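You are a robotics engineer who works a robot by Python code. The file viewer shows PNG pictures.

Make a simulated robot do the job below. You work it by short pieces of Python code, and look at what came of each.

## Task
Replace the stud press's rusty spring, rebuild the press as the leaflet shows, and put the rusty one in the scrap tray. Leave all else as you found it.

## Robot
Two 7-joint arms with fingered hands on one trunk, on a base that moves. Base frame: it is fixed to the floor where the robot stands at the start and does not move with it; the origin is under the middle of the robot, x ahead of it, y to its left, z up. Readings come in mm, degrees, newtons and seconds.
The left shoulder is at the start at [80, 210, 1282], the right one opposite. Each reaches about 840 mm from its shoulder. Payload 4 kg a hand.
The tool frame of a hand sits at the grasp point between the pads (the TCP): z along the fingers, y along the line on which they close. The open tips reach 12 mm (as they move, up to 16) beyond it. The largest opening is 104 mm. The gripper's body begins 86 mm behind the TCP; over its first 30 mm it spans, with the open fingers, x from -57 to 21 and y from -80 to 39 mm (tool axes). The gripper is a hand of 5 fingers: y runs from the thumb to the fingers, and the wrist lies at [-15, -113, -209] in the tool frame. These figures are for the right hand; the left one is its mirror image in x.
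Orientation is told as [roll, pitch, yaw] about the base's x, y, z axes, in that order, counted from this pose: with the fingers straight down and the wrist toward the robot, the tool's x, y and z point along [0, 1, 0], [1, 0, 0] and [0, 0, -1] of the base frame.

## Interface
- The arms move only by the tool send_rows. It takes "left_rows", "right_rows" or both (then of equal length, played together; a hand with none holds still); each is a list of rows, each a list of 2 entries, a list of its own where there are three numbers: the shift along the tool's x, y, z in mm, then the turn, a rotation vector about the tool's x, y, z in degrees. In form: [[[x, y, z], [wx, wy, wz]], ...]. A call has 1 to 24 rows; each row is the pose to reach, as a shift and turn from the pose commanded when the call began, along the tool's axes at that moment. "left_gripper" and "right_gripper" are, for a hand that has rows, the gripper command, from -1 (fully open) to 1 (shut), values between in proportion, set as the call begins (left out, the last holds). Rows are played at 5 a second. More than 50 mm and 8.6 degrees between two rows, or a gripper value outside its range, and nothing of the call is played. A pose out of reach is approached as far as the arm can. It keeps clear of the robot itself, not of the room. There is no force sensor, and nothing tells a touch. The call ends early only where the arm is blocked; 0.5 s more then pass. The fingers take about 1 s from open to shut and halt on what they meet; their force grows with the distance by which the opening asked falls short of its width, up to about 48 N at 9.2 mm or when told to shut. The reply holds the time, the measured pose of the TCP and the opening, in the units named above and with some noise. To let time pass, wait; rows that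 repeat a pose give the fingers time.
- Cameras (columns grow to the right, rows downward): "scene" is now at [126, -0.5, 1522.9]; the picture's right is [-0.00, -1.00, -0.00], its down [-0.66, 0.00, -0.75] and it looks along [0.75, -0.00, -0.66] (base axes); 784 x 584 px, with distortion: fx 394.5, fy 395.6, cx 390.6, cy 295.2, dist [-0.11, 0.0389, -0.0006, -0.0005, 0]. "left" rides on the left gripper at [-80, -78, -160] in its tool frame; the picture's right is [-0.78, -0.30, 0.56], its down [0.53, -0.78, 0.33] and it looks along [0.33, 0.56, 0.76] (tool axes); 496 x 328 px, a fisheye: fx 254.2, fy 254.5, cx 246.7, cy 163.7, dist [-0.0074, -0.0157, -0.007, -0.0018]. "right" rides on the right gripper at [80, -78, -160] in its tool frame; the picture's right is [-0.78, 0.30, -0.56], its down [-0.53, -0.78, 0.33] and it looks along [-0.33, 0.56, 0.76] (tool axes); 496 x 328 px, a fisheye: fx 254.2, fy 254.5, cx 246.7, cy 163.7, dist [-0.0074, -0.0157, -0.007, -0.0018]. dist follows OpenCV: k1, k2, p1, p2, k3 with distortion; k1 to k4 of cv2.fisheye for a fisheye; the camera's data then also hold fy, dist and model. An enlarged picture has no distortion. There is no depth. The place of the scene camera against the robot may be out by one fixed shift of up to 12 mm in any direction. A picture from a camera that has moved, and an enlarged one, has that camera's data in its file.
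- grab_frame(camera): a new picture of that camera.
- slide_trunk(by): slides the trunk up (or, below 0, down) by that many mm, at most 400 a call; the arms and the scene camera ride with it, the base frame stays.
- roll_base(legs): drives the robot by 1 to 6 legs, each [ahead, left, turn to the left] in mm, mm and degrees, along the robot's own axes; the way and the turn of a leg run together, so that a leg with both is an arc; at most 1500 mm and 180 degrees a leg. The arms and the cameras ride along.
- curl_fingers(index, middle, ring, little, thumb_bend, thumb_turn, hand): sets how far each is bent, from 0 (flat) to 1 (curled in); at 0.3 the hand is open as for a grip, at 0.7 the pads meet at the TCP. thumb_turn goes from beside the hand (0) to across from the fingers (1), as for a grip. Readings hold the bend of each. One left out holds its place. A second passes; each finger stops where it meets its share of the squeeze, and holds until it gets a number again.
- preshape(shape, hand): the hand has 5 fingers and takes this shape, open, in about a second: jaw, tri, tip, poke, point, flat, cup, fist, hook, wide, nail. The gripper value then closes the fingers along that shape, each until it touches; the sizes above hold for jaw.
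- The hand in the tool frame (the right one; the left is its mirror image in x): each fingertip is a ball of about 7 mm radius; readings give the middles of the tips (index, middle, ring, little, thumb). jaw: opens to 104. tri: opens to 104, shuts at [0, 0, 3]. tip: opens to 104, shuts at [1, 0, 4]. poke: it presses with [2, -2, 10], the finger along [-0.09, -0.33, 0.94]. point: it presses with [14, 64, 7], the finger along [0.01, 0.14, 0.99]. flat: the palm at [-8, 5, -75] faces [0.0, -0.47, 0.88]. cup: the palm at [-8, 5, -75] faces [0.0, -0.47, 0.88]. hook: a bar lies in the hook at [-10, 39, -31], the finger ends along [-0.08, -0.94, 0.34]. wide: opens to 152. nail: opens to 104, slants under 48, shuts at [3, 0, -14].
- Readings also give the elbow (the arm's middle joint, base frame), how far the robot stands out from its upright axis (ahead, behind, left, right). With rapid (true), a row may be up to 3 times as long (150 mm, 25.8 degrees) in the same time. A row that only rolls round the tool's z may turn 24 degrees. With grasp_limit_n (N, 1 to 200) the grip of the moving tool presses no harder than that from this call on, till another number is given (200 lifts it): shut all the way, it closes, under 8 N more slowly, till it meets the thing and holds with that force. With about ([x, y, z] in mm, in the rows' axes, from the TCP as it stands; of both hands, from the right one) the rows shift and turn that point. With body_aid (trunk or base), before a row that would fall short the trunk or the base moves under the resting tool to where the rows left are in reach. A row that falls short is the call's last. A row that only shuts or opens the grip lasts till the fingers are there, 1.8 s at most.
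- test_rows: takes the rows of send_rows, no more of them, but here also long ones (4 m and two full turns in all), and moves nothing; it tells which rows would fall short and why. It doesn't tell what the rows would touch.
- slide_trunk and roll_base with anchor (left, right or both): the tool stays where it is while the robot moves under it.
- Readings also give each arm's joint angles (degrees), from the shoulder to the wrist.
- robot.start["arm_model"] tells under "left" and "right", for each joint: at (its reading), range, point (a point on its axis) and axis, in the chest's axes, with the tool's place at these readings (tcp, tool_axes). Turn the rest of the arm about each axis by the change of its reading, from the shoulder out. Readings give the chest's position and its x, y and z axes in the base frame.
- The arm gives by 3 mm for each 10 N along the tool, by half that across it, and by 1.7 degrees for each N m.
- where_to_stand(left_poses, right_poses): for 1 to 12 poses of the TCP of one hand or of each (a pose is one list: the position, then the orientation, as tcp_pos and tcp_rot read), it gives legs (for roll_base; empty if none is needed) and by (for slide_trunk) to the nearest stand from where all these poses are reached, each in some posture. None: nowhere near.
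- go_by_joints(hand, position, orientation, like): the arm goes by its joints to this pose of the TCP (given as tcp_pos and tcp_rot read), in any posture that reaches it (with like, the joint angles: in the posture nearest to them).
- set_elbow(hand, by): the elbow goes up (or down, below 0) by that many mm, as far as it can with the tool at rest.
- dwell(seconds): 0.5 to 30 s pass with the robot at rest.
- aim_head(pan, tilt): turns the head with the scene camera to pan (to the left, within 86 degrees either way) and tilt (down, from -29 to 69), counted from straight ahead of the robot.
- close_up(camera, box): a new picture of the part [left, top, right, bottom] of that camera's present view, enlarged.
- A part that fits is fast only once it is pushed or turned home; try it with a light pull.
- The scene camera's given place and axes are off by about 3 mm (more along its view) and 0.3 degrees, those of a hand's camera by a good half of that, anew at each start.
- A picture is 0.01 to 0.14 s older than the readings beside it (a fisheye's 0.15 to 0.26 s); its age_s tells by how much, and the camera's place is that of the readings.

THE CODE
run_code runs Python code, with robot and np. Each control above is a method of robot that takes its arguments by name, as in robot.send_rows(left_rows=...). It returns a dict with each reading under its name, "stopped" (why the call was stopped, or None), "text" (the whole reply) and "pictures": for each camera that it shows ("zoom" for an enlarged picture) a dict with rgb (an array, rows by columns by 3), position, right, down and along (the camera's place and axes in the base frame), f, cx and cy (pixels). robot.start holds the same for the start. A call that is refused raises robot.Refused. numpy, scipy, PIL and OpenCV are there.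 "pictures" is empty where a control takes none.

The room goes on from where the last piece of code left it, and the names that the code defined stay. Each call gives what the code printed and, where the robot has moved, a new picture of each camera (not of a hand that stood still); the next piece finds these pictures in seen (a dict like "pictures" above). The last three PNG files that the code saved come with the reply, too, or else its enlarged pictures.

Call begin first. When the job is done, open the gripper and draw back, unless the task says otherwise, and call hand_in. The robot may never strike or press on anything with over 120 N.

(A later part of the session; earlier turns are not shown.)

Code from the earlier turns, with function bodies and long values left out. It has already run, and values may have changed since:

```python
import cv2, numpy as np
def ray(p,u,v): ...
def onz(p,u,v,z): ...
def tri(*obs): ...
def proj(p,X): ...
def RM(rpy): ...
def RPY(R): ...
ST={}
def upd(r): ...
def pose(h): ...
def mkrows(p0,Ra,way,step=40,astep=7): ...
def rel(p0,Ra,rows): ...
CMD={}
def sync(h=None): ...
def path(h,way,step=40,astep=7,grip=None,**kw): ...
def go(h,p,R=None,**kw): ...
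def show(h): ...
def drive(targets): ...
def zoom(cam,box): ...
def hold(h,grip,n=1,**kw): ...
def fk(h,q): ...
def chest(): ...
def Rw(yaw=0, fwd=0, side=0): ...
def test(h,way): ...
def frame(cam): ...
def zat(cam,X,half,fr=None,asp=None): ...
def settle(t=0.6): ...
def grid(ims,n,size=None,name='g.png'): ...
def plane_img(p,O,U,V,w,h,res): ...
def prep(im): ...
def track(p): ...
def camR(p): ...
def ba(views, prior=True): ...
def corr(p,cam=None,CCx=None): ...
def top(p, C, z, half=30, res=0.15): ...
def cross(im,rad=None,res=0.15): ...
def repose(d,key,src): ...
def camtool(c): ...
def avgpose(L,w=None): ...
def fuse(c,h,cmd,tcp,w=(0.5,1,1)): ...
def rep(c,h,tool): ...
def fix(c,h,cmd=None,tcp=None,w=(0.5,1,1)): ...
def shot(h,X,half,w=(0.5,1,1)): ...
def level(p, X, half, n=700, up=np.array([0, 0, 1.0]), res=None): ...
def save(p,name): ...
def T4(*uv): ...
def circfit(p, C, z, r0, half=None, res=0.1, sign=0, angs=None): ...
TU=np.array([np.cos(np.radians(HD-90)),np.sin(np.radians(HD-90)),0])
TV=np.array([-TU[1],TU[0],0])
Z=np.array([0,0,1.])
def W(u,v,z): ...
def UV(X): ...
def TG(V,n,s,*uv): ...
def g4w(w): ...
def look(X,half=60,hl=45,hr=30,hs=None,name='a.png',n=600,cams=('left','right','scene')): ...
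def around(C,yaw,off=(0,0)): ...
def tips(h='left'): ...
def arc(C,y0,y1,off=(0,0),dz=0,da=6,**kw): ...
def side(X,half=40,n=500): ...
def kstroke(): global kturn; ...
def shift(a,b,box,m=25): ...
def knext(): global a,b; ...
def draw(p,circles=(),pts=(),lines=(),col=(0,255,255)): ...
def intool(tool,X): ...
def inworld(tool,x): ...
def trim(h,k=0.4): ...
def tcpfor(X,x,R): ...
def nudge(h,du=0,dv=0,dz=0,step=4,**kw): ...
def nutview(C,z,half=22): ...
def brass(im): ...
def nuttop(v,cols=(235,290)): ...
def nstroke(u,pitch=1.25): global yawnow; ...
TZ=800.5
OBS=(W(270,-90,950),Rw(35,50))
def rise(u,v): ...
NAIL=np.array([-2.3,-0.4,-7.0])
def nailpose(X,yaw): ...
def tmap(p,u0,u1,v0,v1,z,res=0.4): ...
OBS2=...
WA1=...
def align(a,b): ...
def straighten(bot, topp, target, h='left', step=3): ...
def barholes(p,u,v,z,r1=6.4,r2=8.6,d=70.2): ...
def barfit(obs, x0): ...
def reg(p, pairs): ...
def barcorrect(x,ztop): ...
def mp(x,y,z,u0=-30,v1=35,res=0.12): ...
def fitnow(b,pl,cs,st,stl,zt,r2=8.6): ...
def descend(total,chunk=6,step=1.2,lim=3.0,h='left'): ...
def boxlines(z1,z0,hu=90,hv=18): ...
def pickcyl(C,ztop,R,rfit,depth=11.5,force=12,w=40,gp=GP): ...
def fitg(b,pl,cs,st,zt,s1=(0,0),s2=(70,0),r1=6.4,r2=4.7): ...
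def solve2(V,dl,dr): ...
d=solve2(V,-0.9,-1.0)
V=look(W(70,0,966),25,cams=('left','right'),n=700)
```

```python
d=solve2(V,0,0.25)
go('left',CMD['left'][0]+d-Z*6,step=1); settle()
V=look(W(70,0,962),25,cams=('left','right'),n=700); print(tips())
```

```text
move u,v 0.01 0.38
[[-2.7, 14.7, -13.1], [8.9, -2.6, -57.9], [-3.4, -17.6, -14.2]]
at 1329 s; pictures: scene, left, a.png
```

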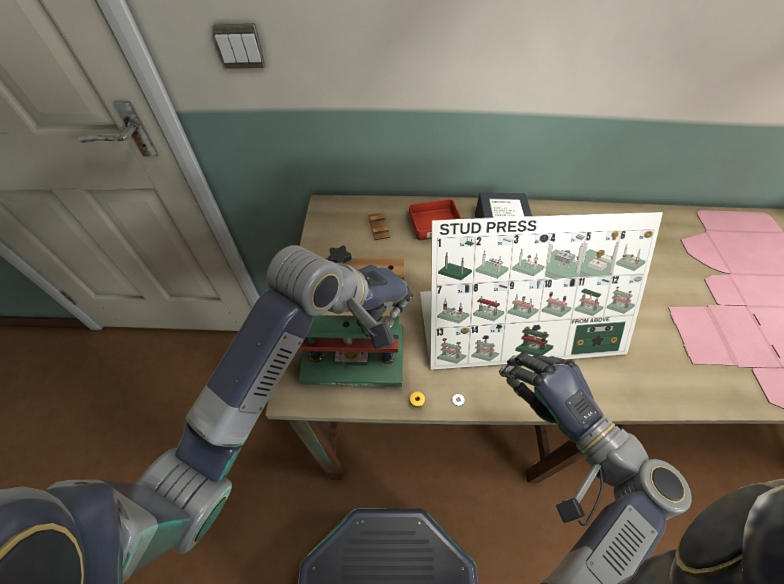

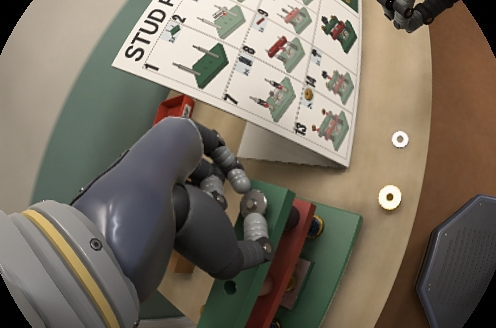

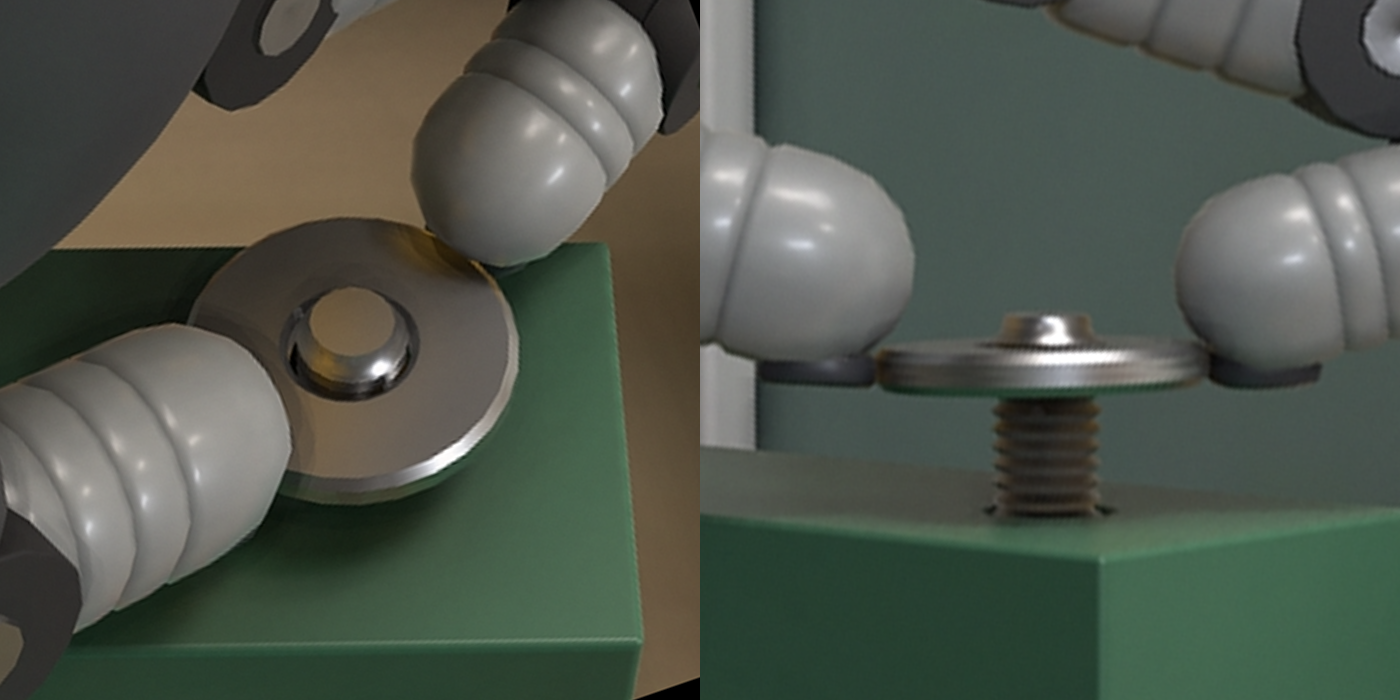

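```python
nudge('left',dz=-8.0,step=1.5); settle()
V0=look(W(70,0,957),25,cams=('left','right'),n=600)
hold('left',g4w(32),4); nudge('left',dz=35,step=7); settle()
V1=look(W(70,0,957),25,cams=('left','right'),n=600)
grid(V0+V1,2,None,'a.png')
```

```text
at 1335 s; pictures: scene, left, a.png
```

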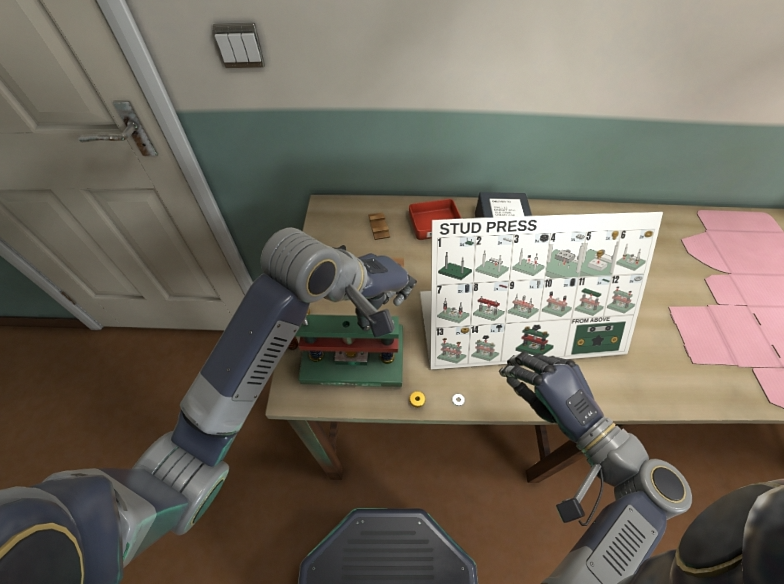

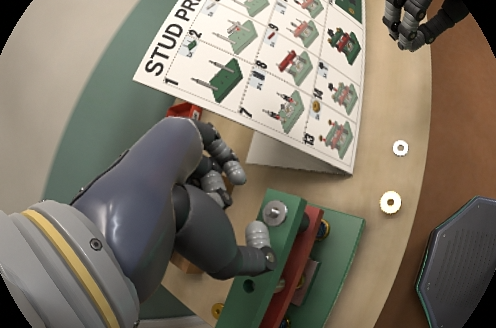

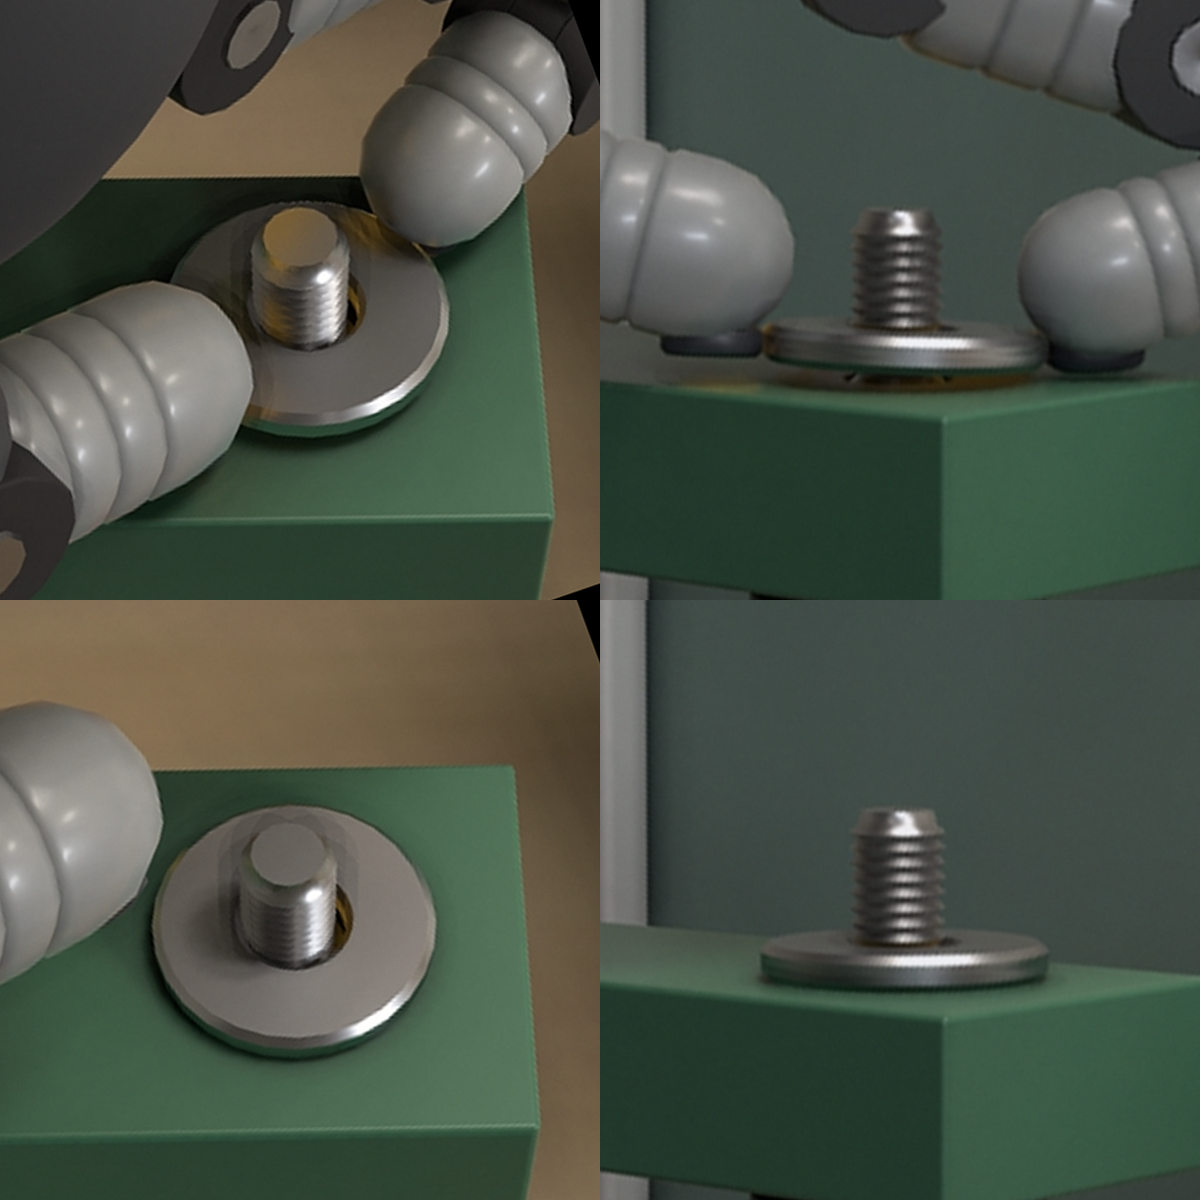

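```python
go('right',*OBS2,step=35)
path('left',[nailpose(W(70,0,1005),-45),nailpose(W(150,-80,1000),0),nailpose(W(205.9,-80,920),0),nailpose(WA1+Z*25,0)],step=22,astep=6); settle(); trim('left'); trim('right')
nudge('left',dz=-13,step=5); settle()
def nailerr(X):
    p=shot('left',X,40); cf=circfit(p,X,TZ+2.3,12); n=inworld(p['tool'],NAIL); d=np.array([*cf[:2],n[2]])-n
    print(UV([*cf[:2],0]),cf[2].round(2),'nail',UV(n),'corr',(d@TU).round(2),(d@TV).round(2)); return d
d=nailerr(WA1)
go('left',CMD['left'][0]+d*0.7-Z*8,step=3); settle(); d=nailerr(WA1); show('left')
V=look(WA1+Z*5,30,cams=('left','right'),n=700)
```

```text
[208.23 -76.02   0.  ] 11.91 nail [206.3  -75.27 813.33] corr 1.93 -0.75
[206.86 -76.11   0.  ] 11.59 nail [207.11 -76.25 805.29] corr -0.25 0.14
left pos [ 973.6 -102.1  798.7] rot [-0.1  0.  97.1] err [-0.58 -0.48  1.57] aerr [ 0.03 -0.06 -0.15] w 32.3 J [-27.6, 23.6, -50.4, 65.9, -18.7, -72.4, 80.3] t 1344.9
at 1345 s; pictures: scene, right, left, a.png
```

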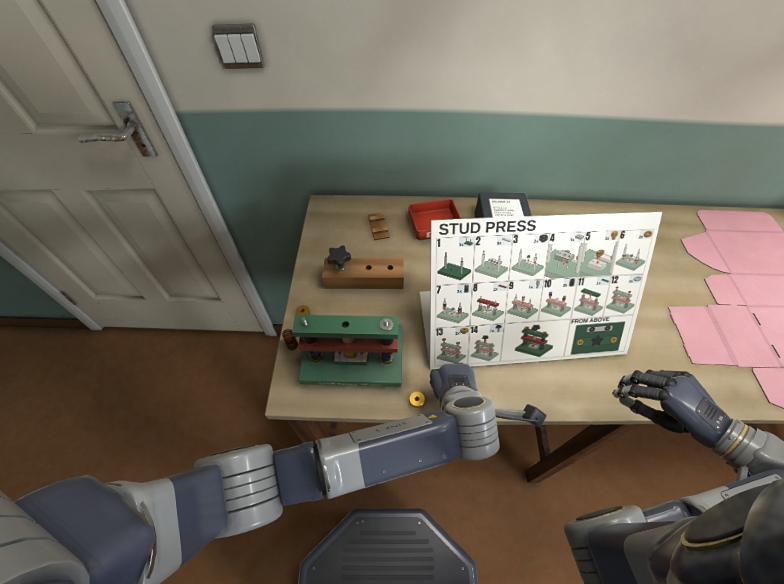

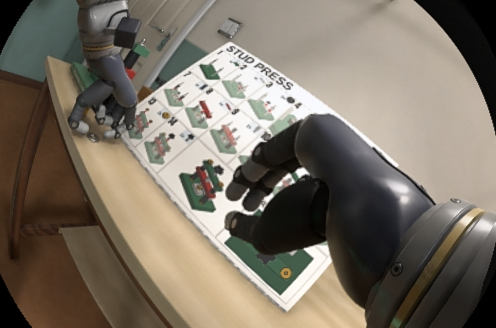

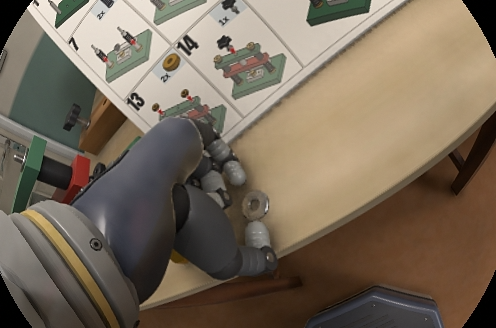

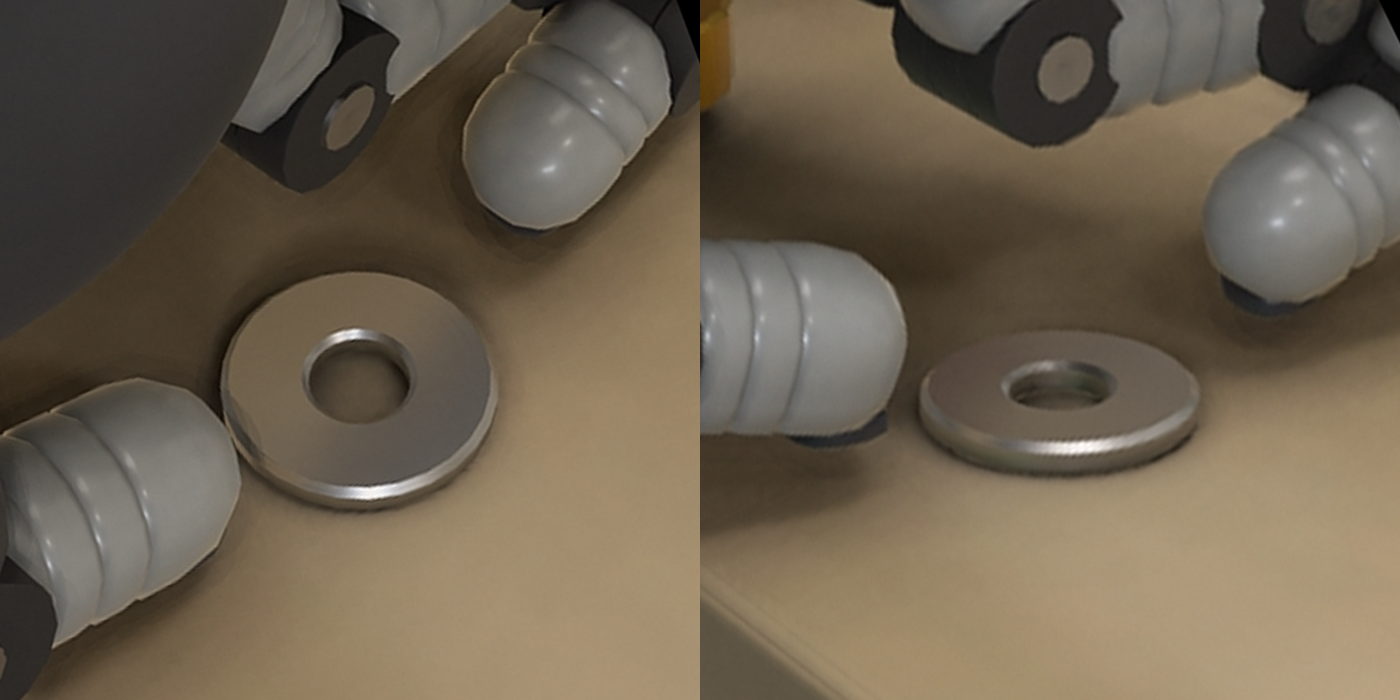

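```python
nudge('left',dv=-0.4,dz=-5.2,step=2); settle(); show('left')
V0=look(WA1+Z*5,30,cams=('left','right'),n=500)
hold('left',1,6,grasp_limit_n=5); settle(); print(tips(),ST['left_grip_width'])
V1=look(WA1+Z*5,30,cams=('left','right'),n=500)
nudge('left',dz=16,step=4); settle(); print(tips(),ST['left_grip_width'])
V2=look(WA1+Z*15,30,cams=('left','right'),n=500)
grid([V0[0],V1[0],V2[0],V0[1],V1[1],V2[1]],3,None,'a.png')
```

```text
left pos [ 973.4 -101.8  792.7] rot [-0.1  0.  97.1] err [-0.83  0.22  0.77] aerr [ 0.03 -0.06 -0.15] w 32.6 J [-27.8, 23.4, -50.4, 65.0, -18.9, -71.6, 80.8] t 1346.4
[[-3.0, 14.9, -12.7], [8.5, -3.3, -56.6], [-2.8, -18.8, -15.5]] 17.2
[[-2.6, 16.6, -11.9], [8.5, -3.3, -56.6], [-2.8, -18.8, -15.5]] 16.6
at 1351 s; pictures: scene, left, a.png
```

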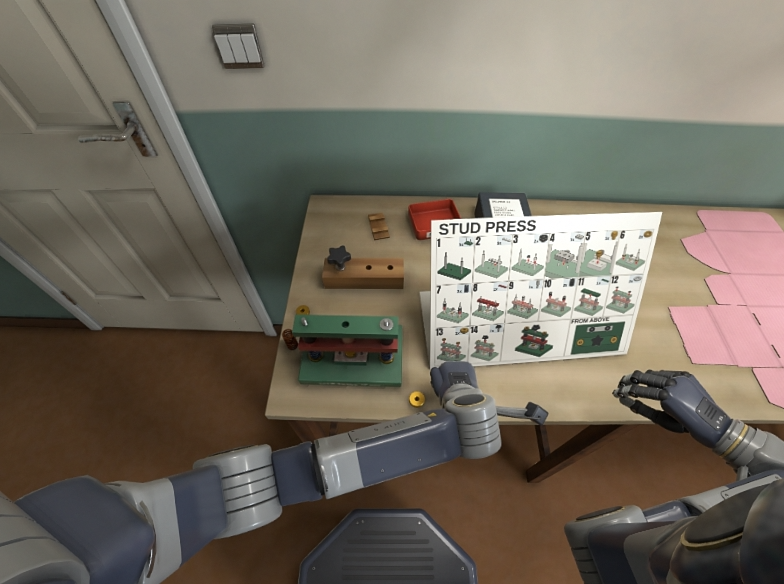

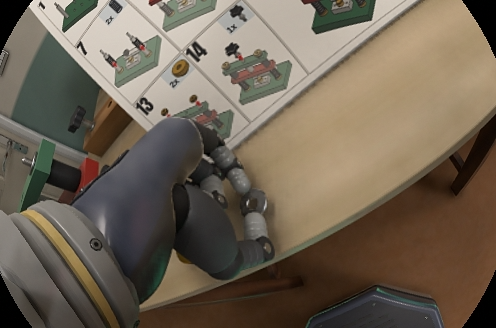

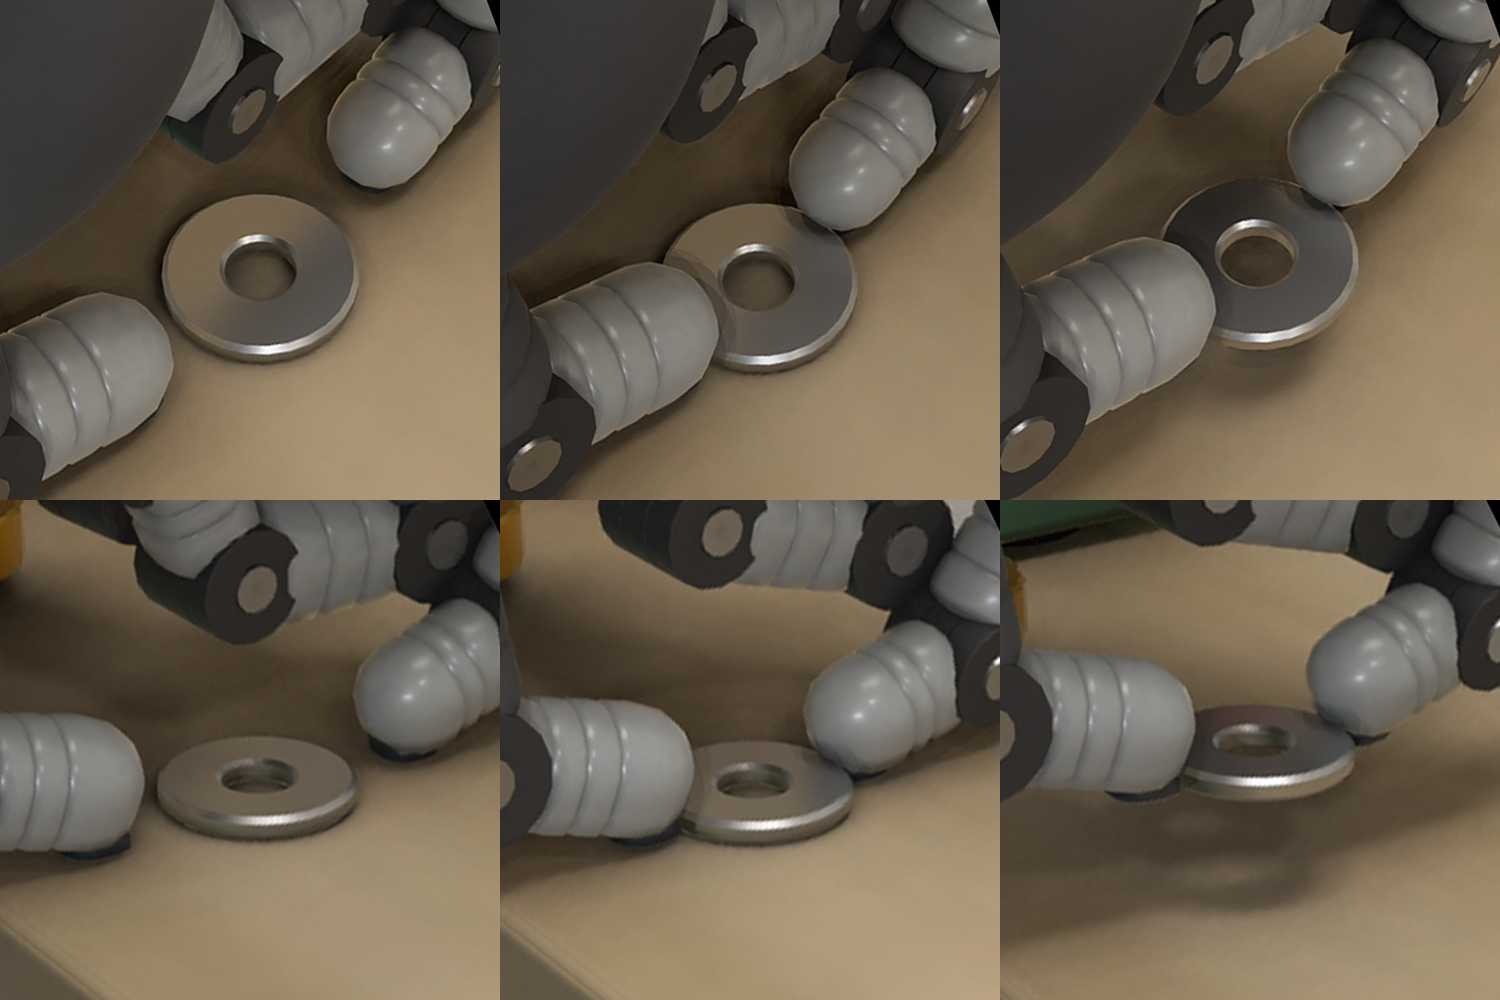

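```python
path('left',[nailpose(W(205.9,-80,900),0),nailpose(W(150,-80,1000),0),nailpose(W(0,-30,1005),-30),nailpose(W(-69.5,0,1000),-45),nailpose(W(-69.5,0,972),-45)],step=16,astep=5)
go('right',*OBS,step=35); settle(); trim('left'); trim('right'); show('left'); print(tips())
V=look(W(-70,0,968),25,cams=('left','right'),n=700)
```

```text
left pos [689.6 -62.1 964.5] rot [ 0.1  0.1 52.5] err [-0.6  -2.04 -0.14] aerr [0.02 0.07 0.11] w 16.7 J [30.3, 17.0, -31.2, 103.1, 33.2, -88.2, -36.2] t 1361.0
[[-2.6, 16.6, -11.9], [8.5, -3.3, -56.6], [-1.8, -17.5, -15.2]]
at 1361 s; pictures: scene, right, left, a.png
```

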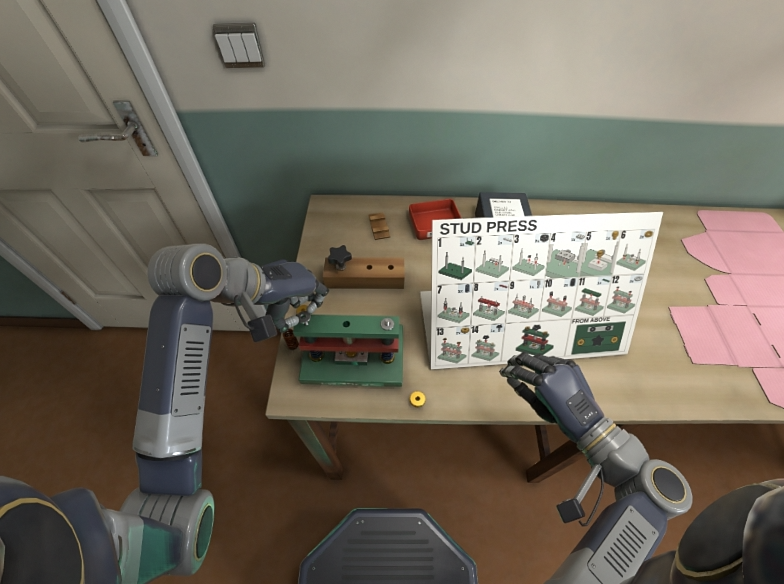

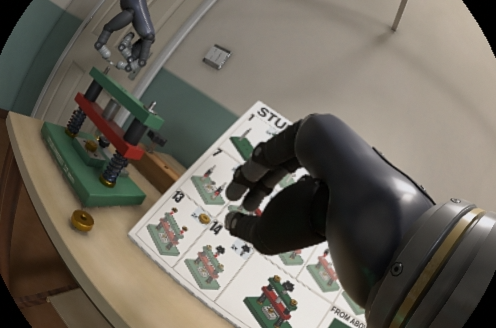

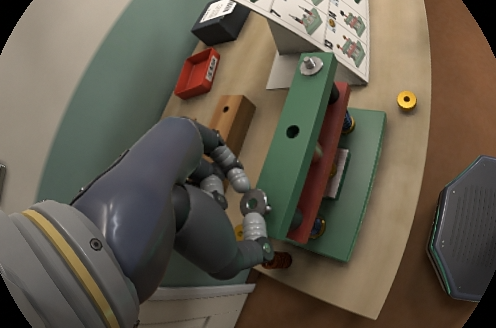

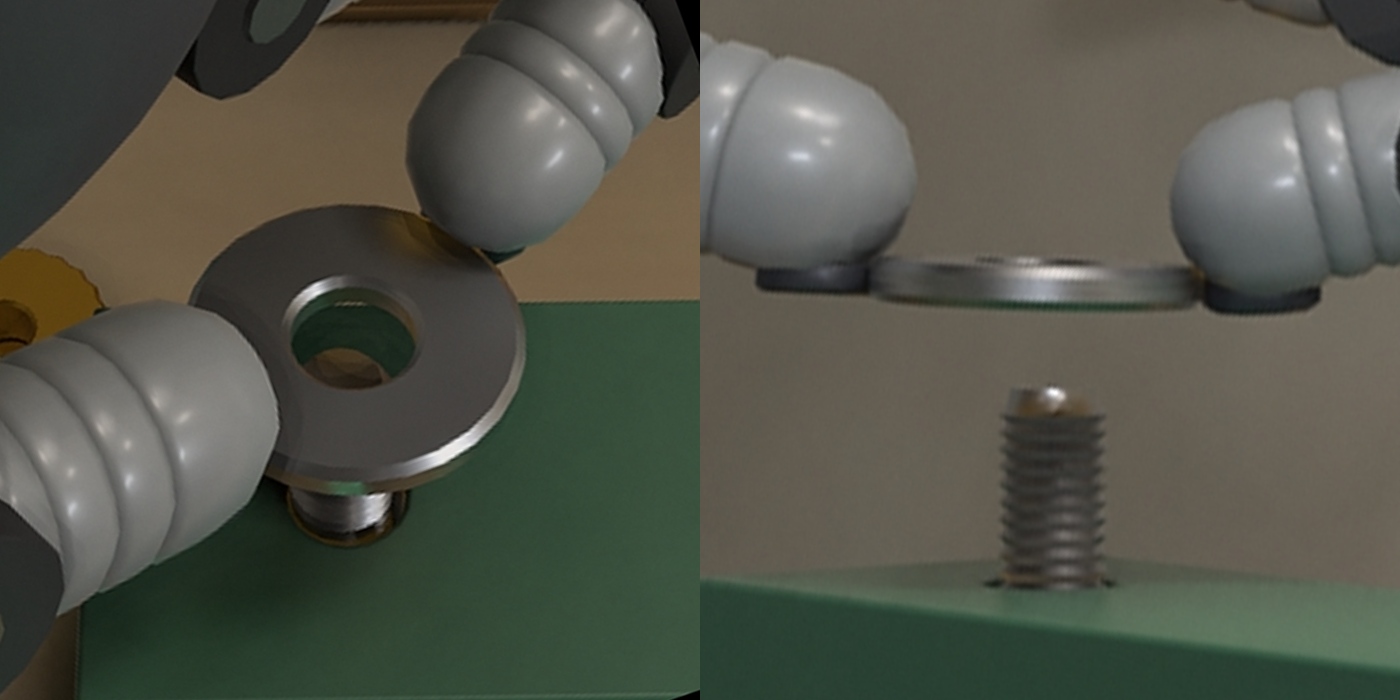

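```python
d=solve2(V,-0.65,0.85)
go('left',CMD['left'][0]+d-Z*4.4,step=1.5); settle()
V=look(W(-70,0,966),25,cams=('left','right'),n=700)
```

```text
move u,v -0.62 1.52
at 1363 s; pictures: scene, left, a.png
```

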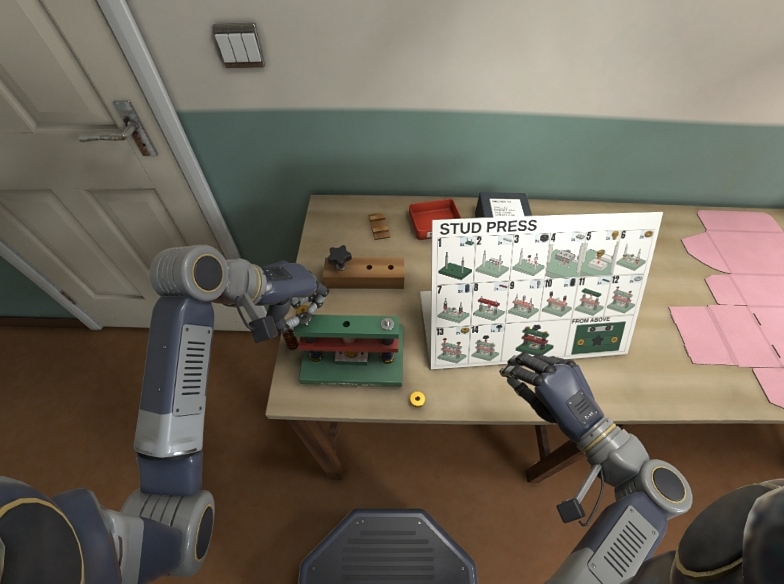

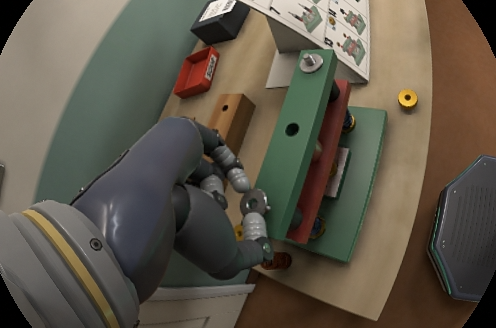

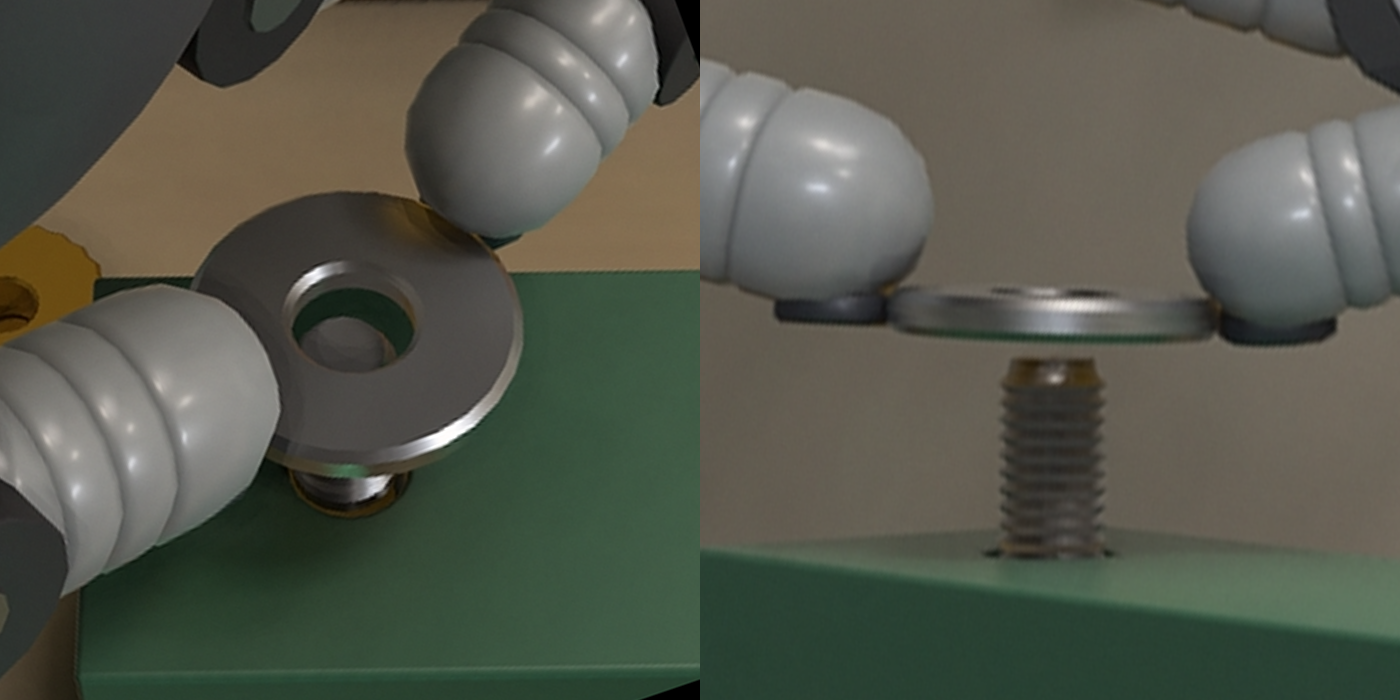

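```python
d=solve2(V,-0.4,-0.15)
go('left',CMD['left'][0]+d-Z*7,step=1); settle()
V=look(W(-70,0,962),25,cams=('left','right'),n=700); print(tips())
```

```text
move u,v -0.4 0.11
[[-2.7, 14.8, -12.5], [8.5, -3.3, -56.6], [-2.2, -18.0, -13.9]]
at 1366 s; pictures: scene, left, a.png
```

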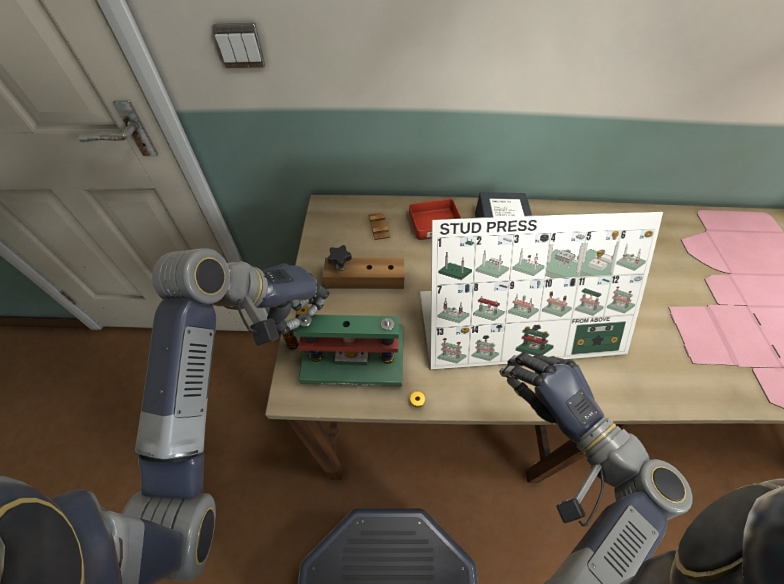

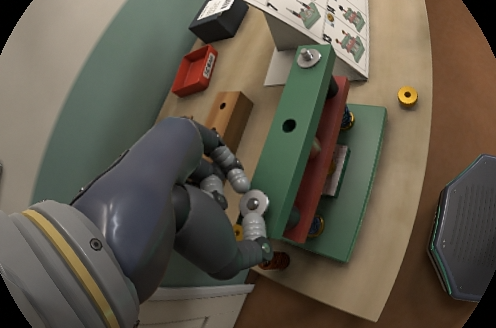

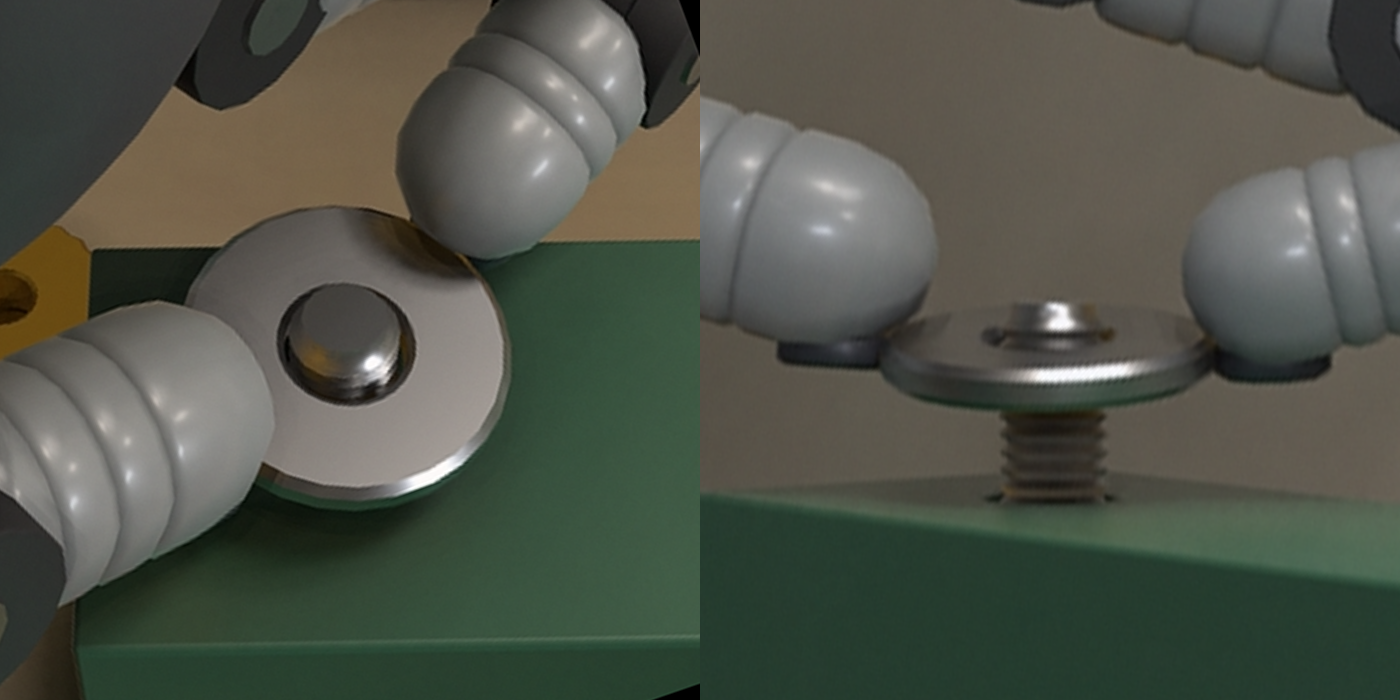

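```python
a=V[1]['along'].copy(); a[2]=0
go('left',CMD['left'][0]+a*0.3-Z*7.3,step=1.2); settle()
V0=look(W(-70,0,957),25,cams=('left','right'),n=600)
hold('left',g4w(32),4); nudge('left',dz=35,step=7); settle()
V1=look(W(-70,0,957),25,cams=('left','right'),n=600)
grid(V0+V1,2,None,'a.png')
```

```text
at 1372 s; pictures: scene, left, a.png
```

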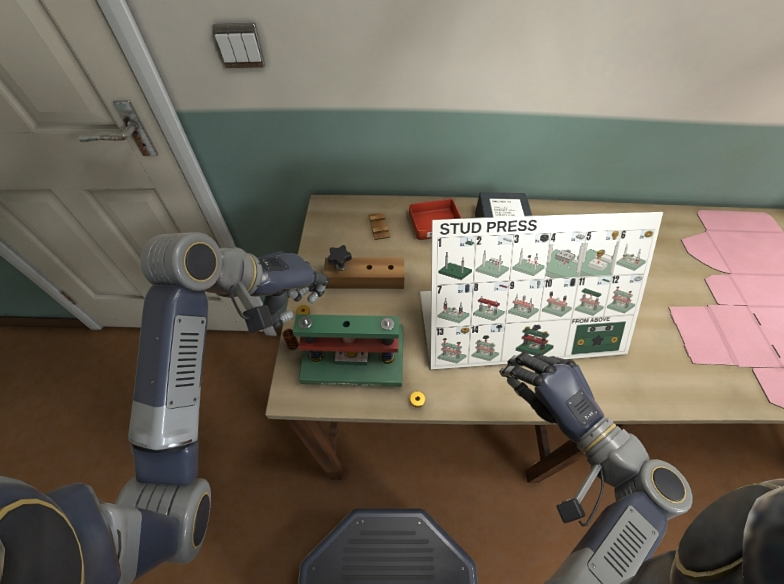

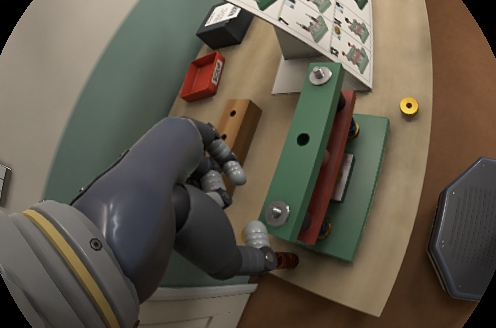

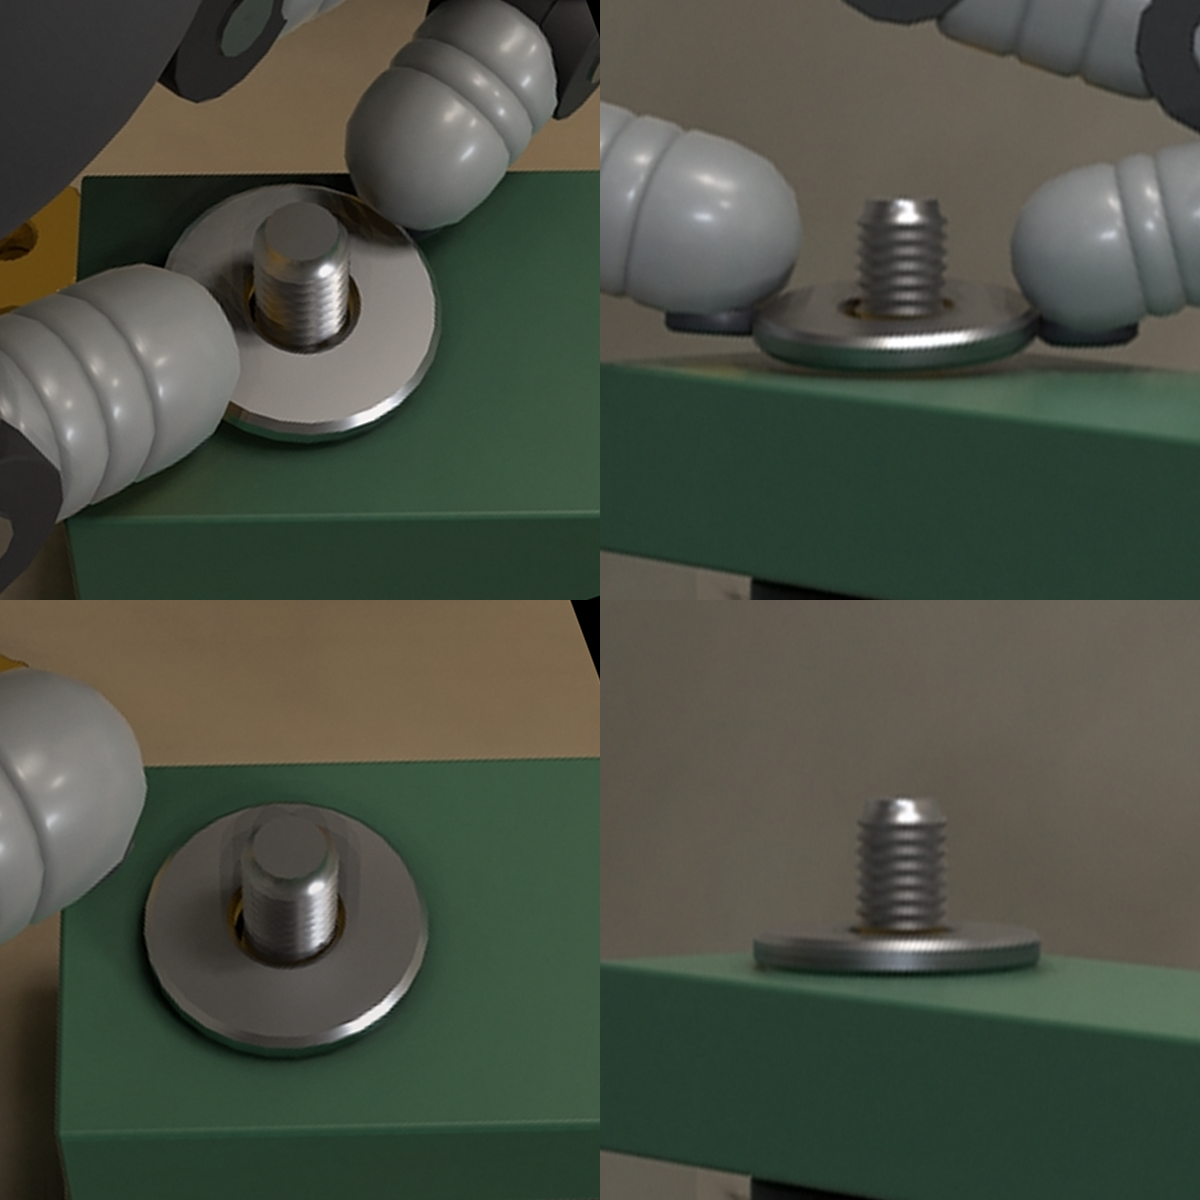

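```python
nudge('left',dz=25,step=12)
upd(robot.preshape(shape='tri',hand='left')); hold('left',g4w(42),3)
N1=W(-117.1,113.4,0)
path('left',[around(N1+Z*1005,-60,(0,0.7)),around(N1+Z*(814.6+60),-60,(0,0.7)),around(N1+Z*(814.6+22),-60,(0,0.7))],step=18); settle(); trim('left'); show('left'); print(tips())
def nuterr(C,zt):
    p=shot('left',C+Z*zt,32); cf=circfit(p,C,zt,4.3); co=circfit(p,C,zt,14.2); n=inworld(p['tool'],[0,-0.7,0]); d=np.array([*cf[:2],n[2]])-n
    print('hole',UV([*cf[:2],0]),cf[2].round(2),'rim',UV([*co[:2],0]),co[2].round(2),'grip',UV(n),'corr',(d@TU).round(2),(d@TV).round(2))
    return d,cross(top(p,cf,zt,25,0.1),[4.3,14.5],0.1)
d,im=nuterr(N1,814.6); save(im,'b.png')
```

```text
left pos [632.   47.3 837.8] rot [ 0.  -0.3 37. ] err [0.58 1.18 0.74] aerr [ 0.15 -0.15 -0.18] w 43.2 J [22.8, 37.6, -27.4, 48.8, 52.0, -69.0, -72.6] t 1380.3
[[-8.6, 27.8, 4.1], [9.9, 27.3, 4.4], [-0.6, -28.3, 2.8]]
hole [-116.9   113.88    0.  ] 4.88 rim [-117.03  113.4     0.  ] 14.55 grip [-116.28  114.18  837.61] corr -0.62 -0.3
at 1380 s; pictures: scene, left, b.png
```

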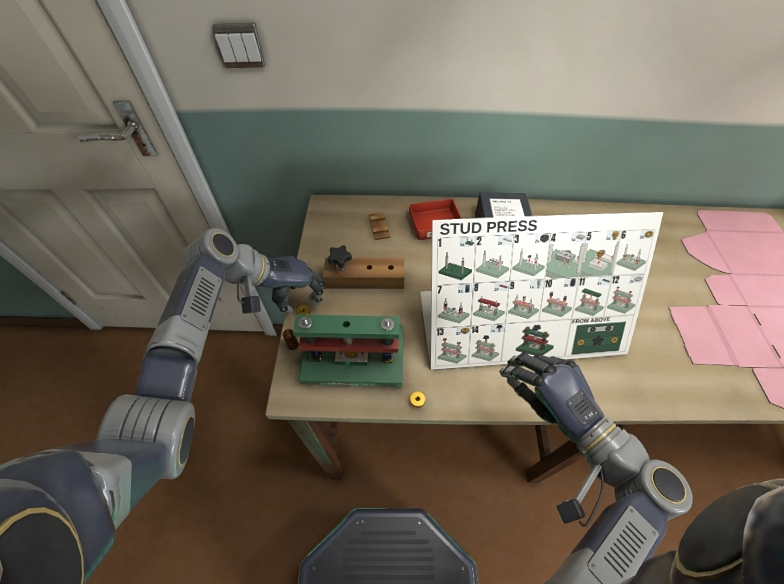

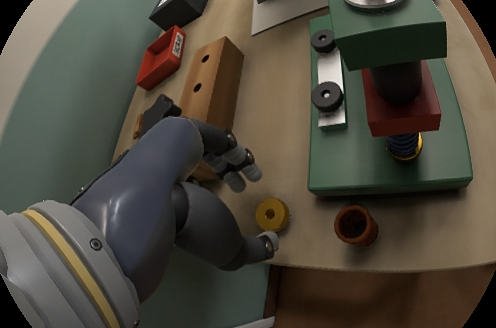

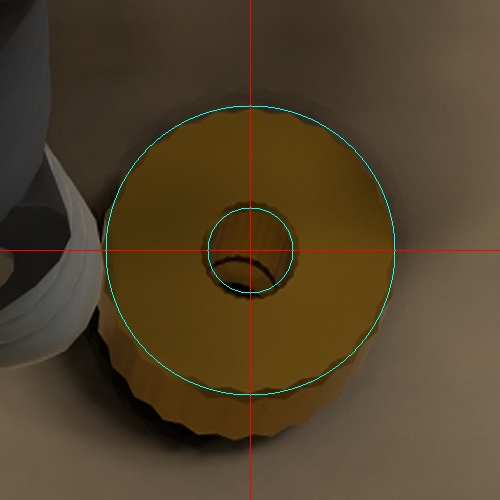

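```python
go('left',CMD['left'][0]+d*0.8,step=3); nudge('left',dz=-23.2,step=5); settle(); show('left')
hold('left',1,8,grasp_limit_n=4); hold('left',1,3,grasp_limit_n=14); settle(); print(tips(),ST['left_grip_width'])
nudge('left',dz=25,step=4); settle(); print(tips(),ST['left_grip_width']); show('left')
V=look(N1+Z*832,30,cams=('left','scene'),n=700)
```

```text
left pos [630.9  45.6 815.7] rot [ 0.  -0.3 37.1] err [-0.06 -0.22  1.84] aerr [ 0.15 -0.15 -0.08] w 43.2 J [21.6, 37.8, -26.8, 43.8, 53.2, -65.8, -76.1] t 1382.5
[[-9.3, 17.4, 4.6], [10.1, 17.6, 2.8], [-0.8, -19.1, 1.9]] 24.5
[[-9.3, 17.4, 4.6], [10.1, 17.6, 2.8], [-0.8, -19.1, 1.9]] 24.5
left pos [631.6  46.6 839.4] rot [ 0.  -0.3 36.8] err [0.64 0.78 0.54] aerr [ 0.15 -0.15 -0.38] w 24.5 J [23.5, 37.9, -29.0, 48.9, 53.0, -68.8, -72.2] t 1388.8
at 1389 s; pictures: scene, left, a.png
```

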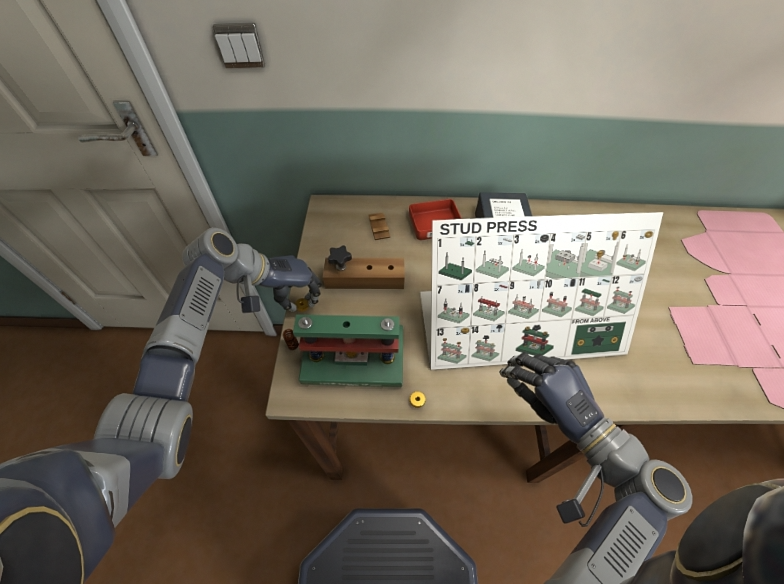

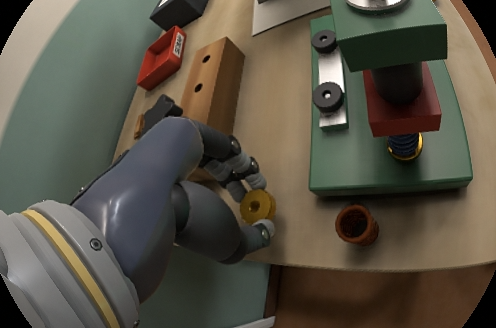

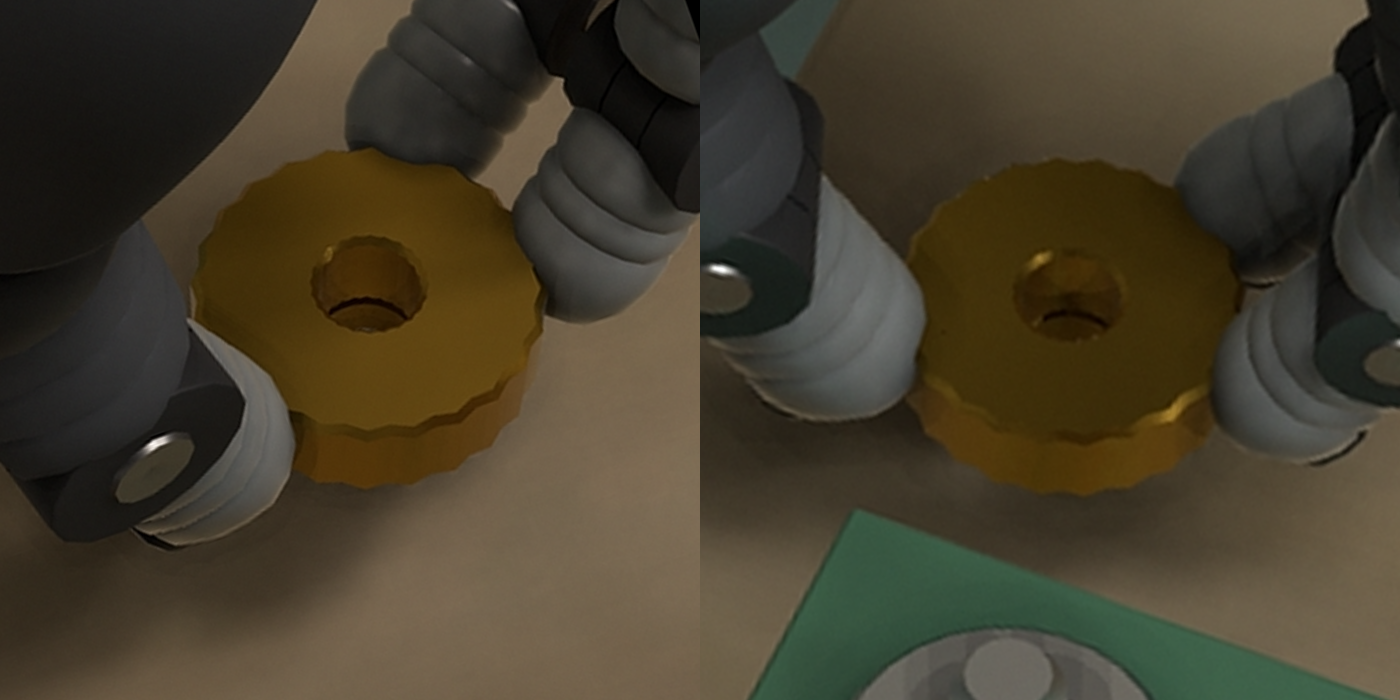

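```python
path('left',[around(N1+Z*1010,-60,(0,0.7)),around(W(-70,0,1010),-45,(0,0.7)),around(W(-70,0,985),-45,(0,0.7))],step=18); settle(); trim('left'); show('left'); print(tips())
V=look(W(-70,0,970),25,cams=('left','right','scene'),n=600)
```

```text
left pos [692.8 -59.6 985.2] rot [-0.1 -0.1 52.2] err [0.51 0.62 0.22] aerr [ 0.03 -0.1  -0.07] w 22.5 J [30.8, 19.9, -32.5, 104.8, 35.0, -90.9, -33.0] t 1393.7
[[-9.3, 17.4, 4.6], [8.8, 17.6, 3.6], [-0.6, -18.4, 3.5]]
at 1394 s; pictures: scene, left, a.png
```

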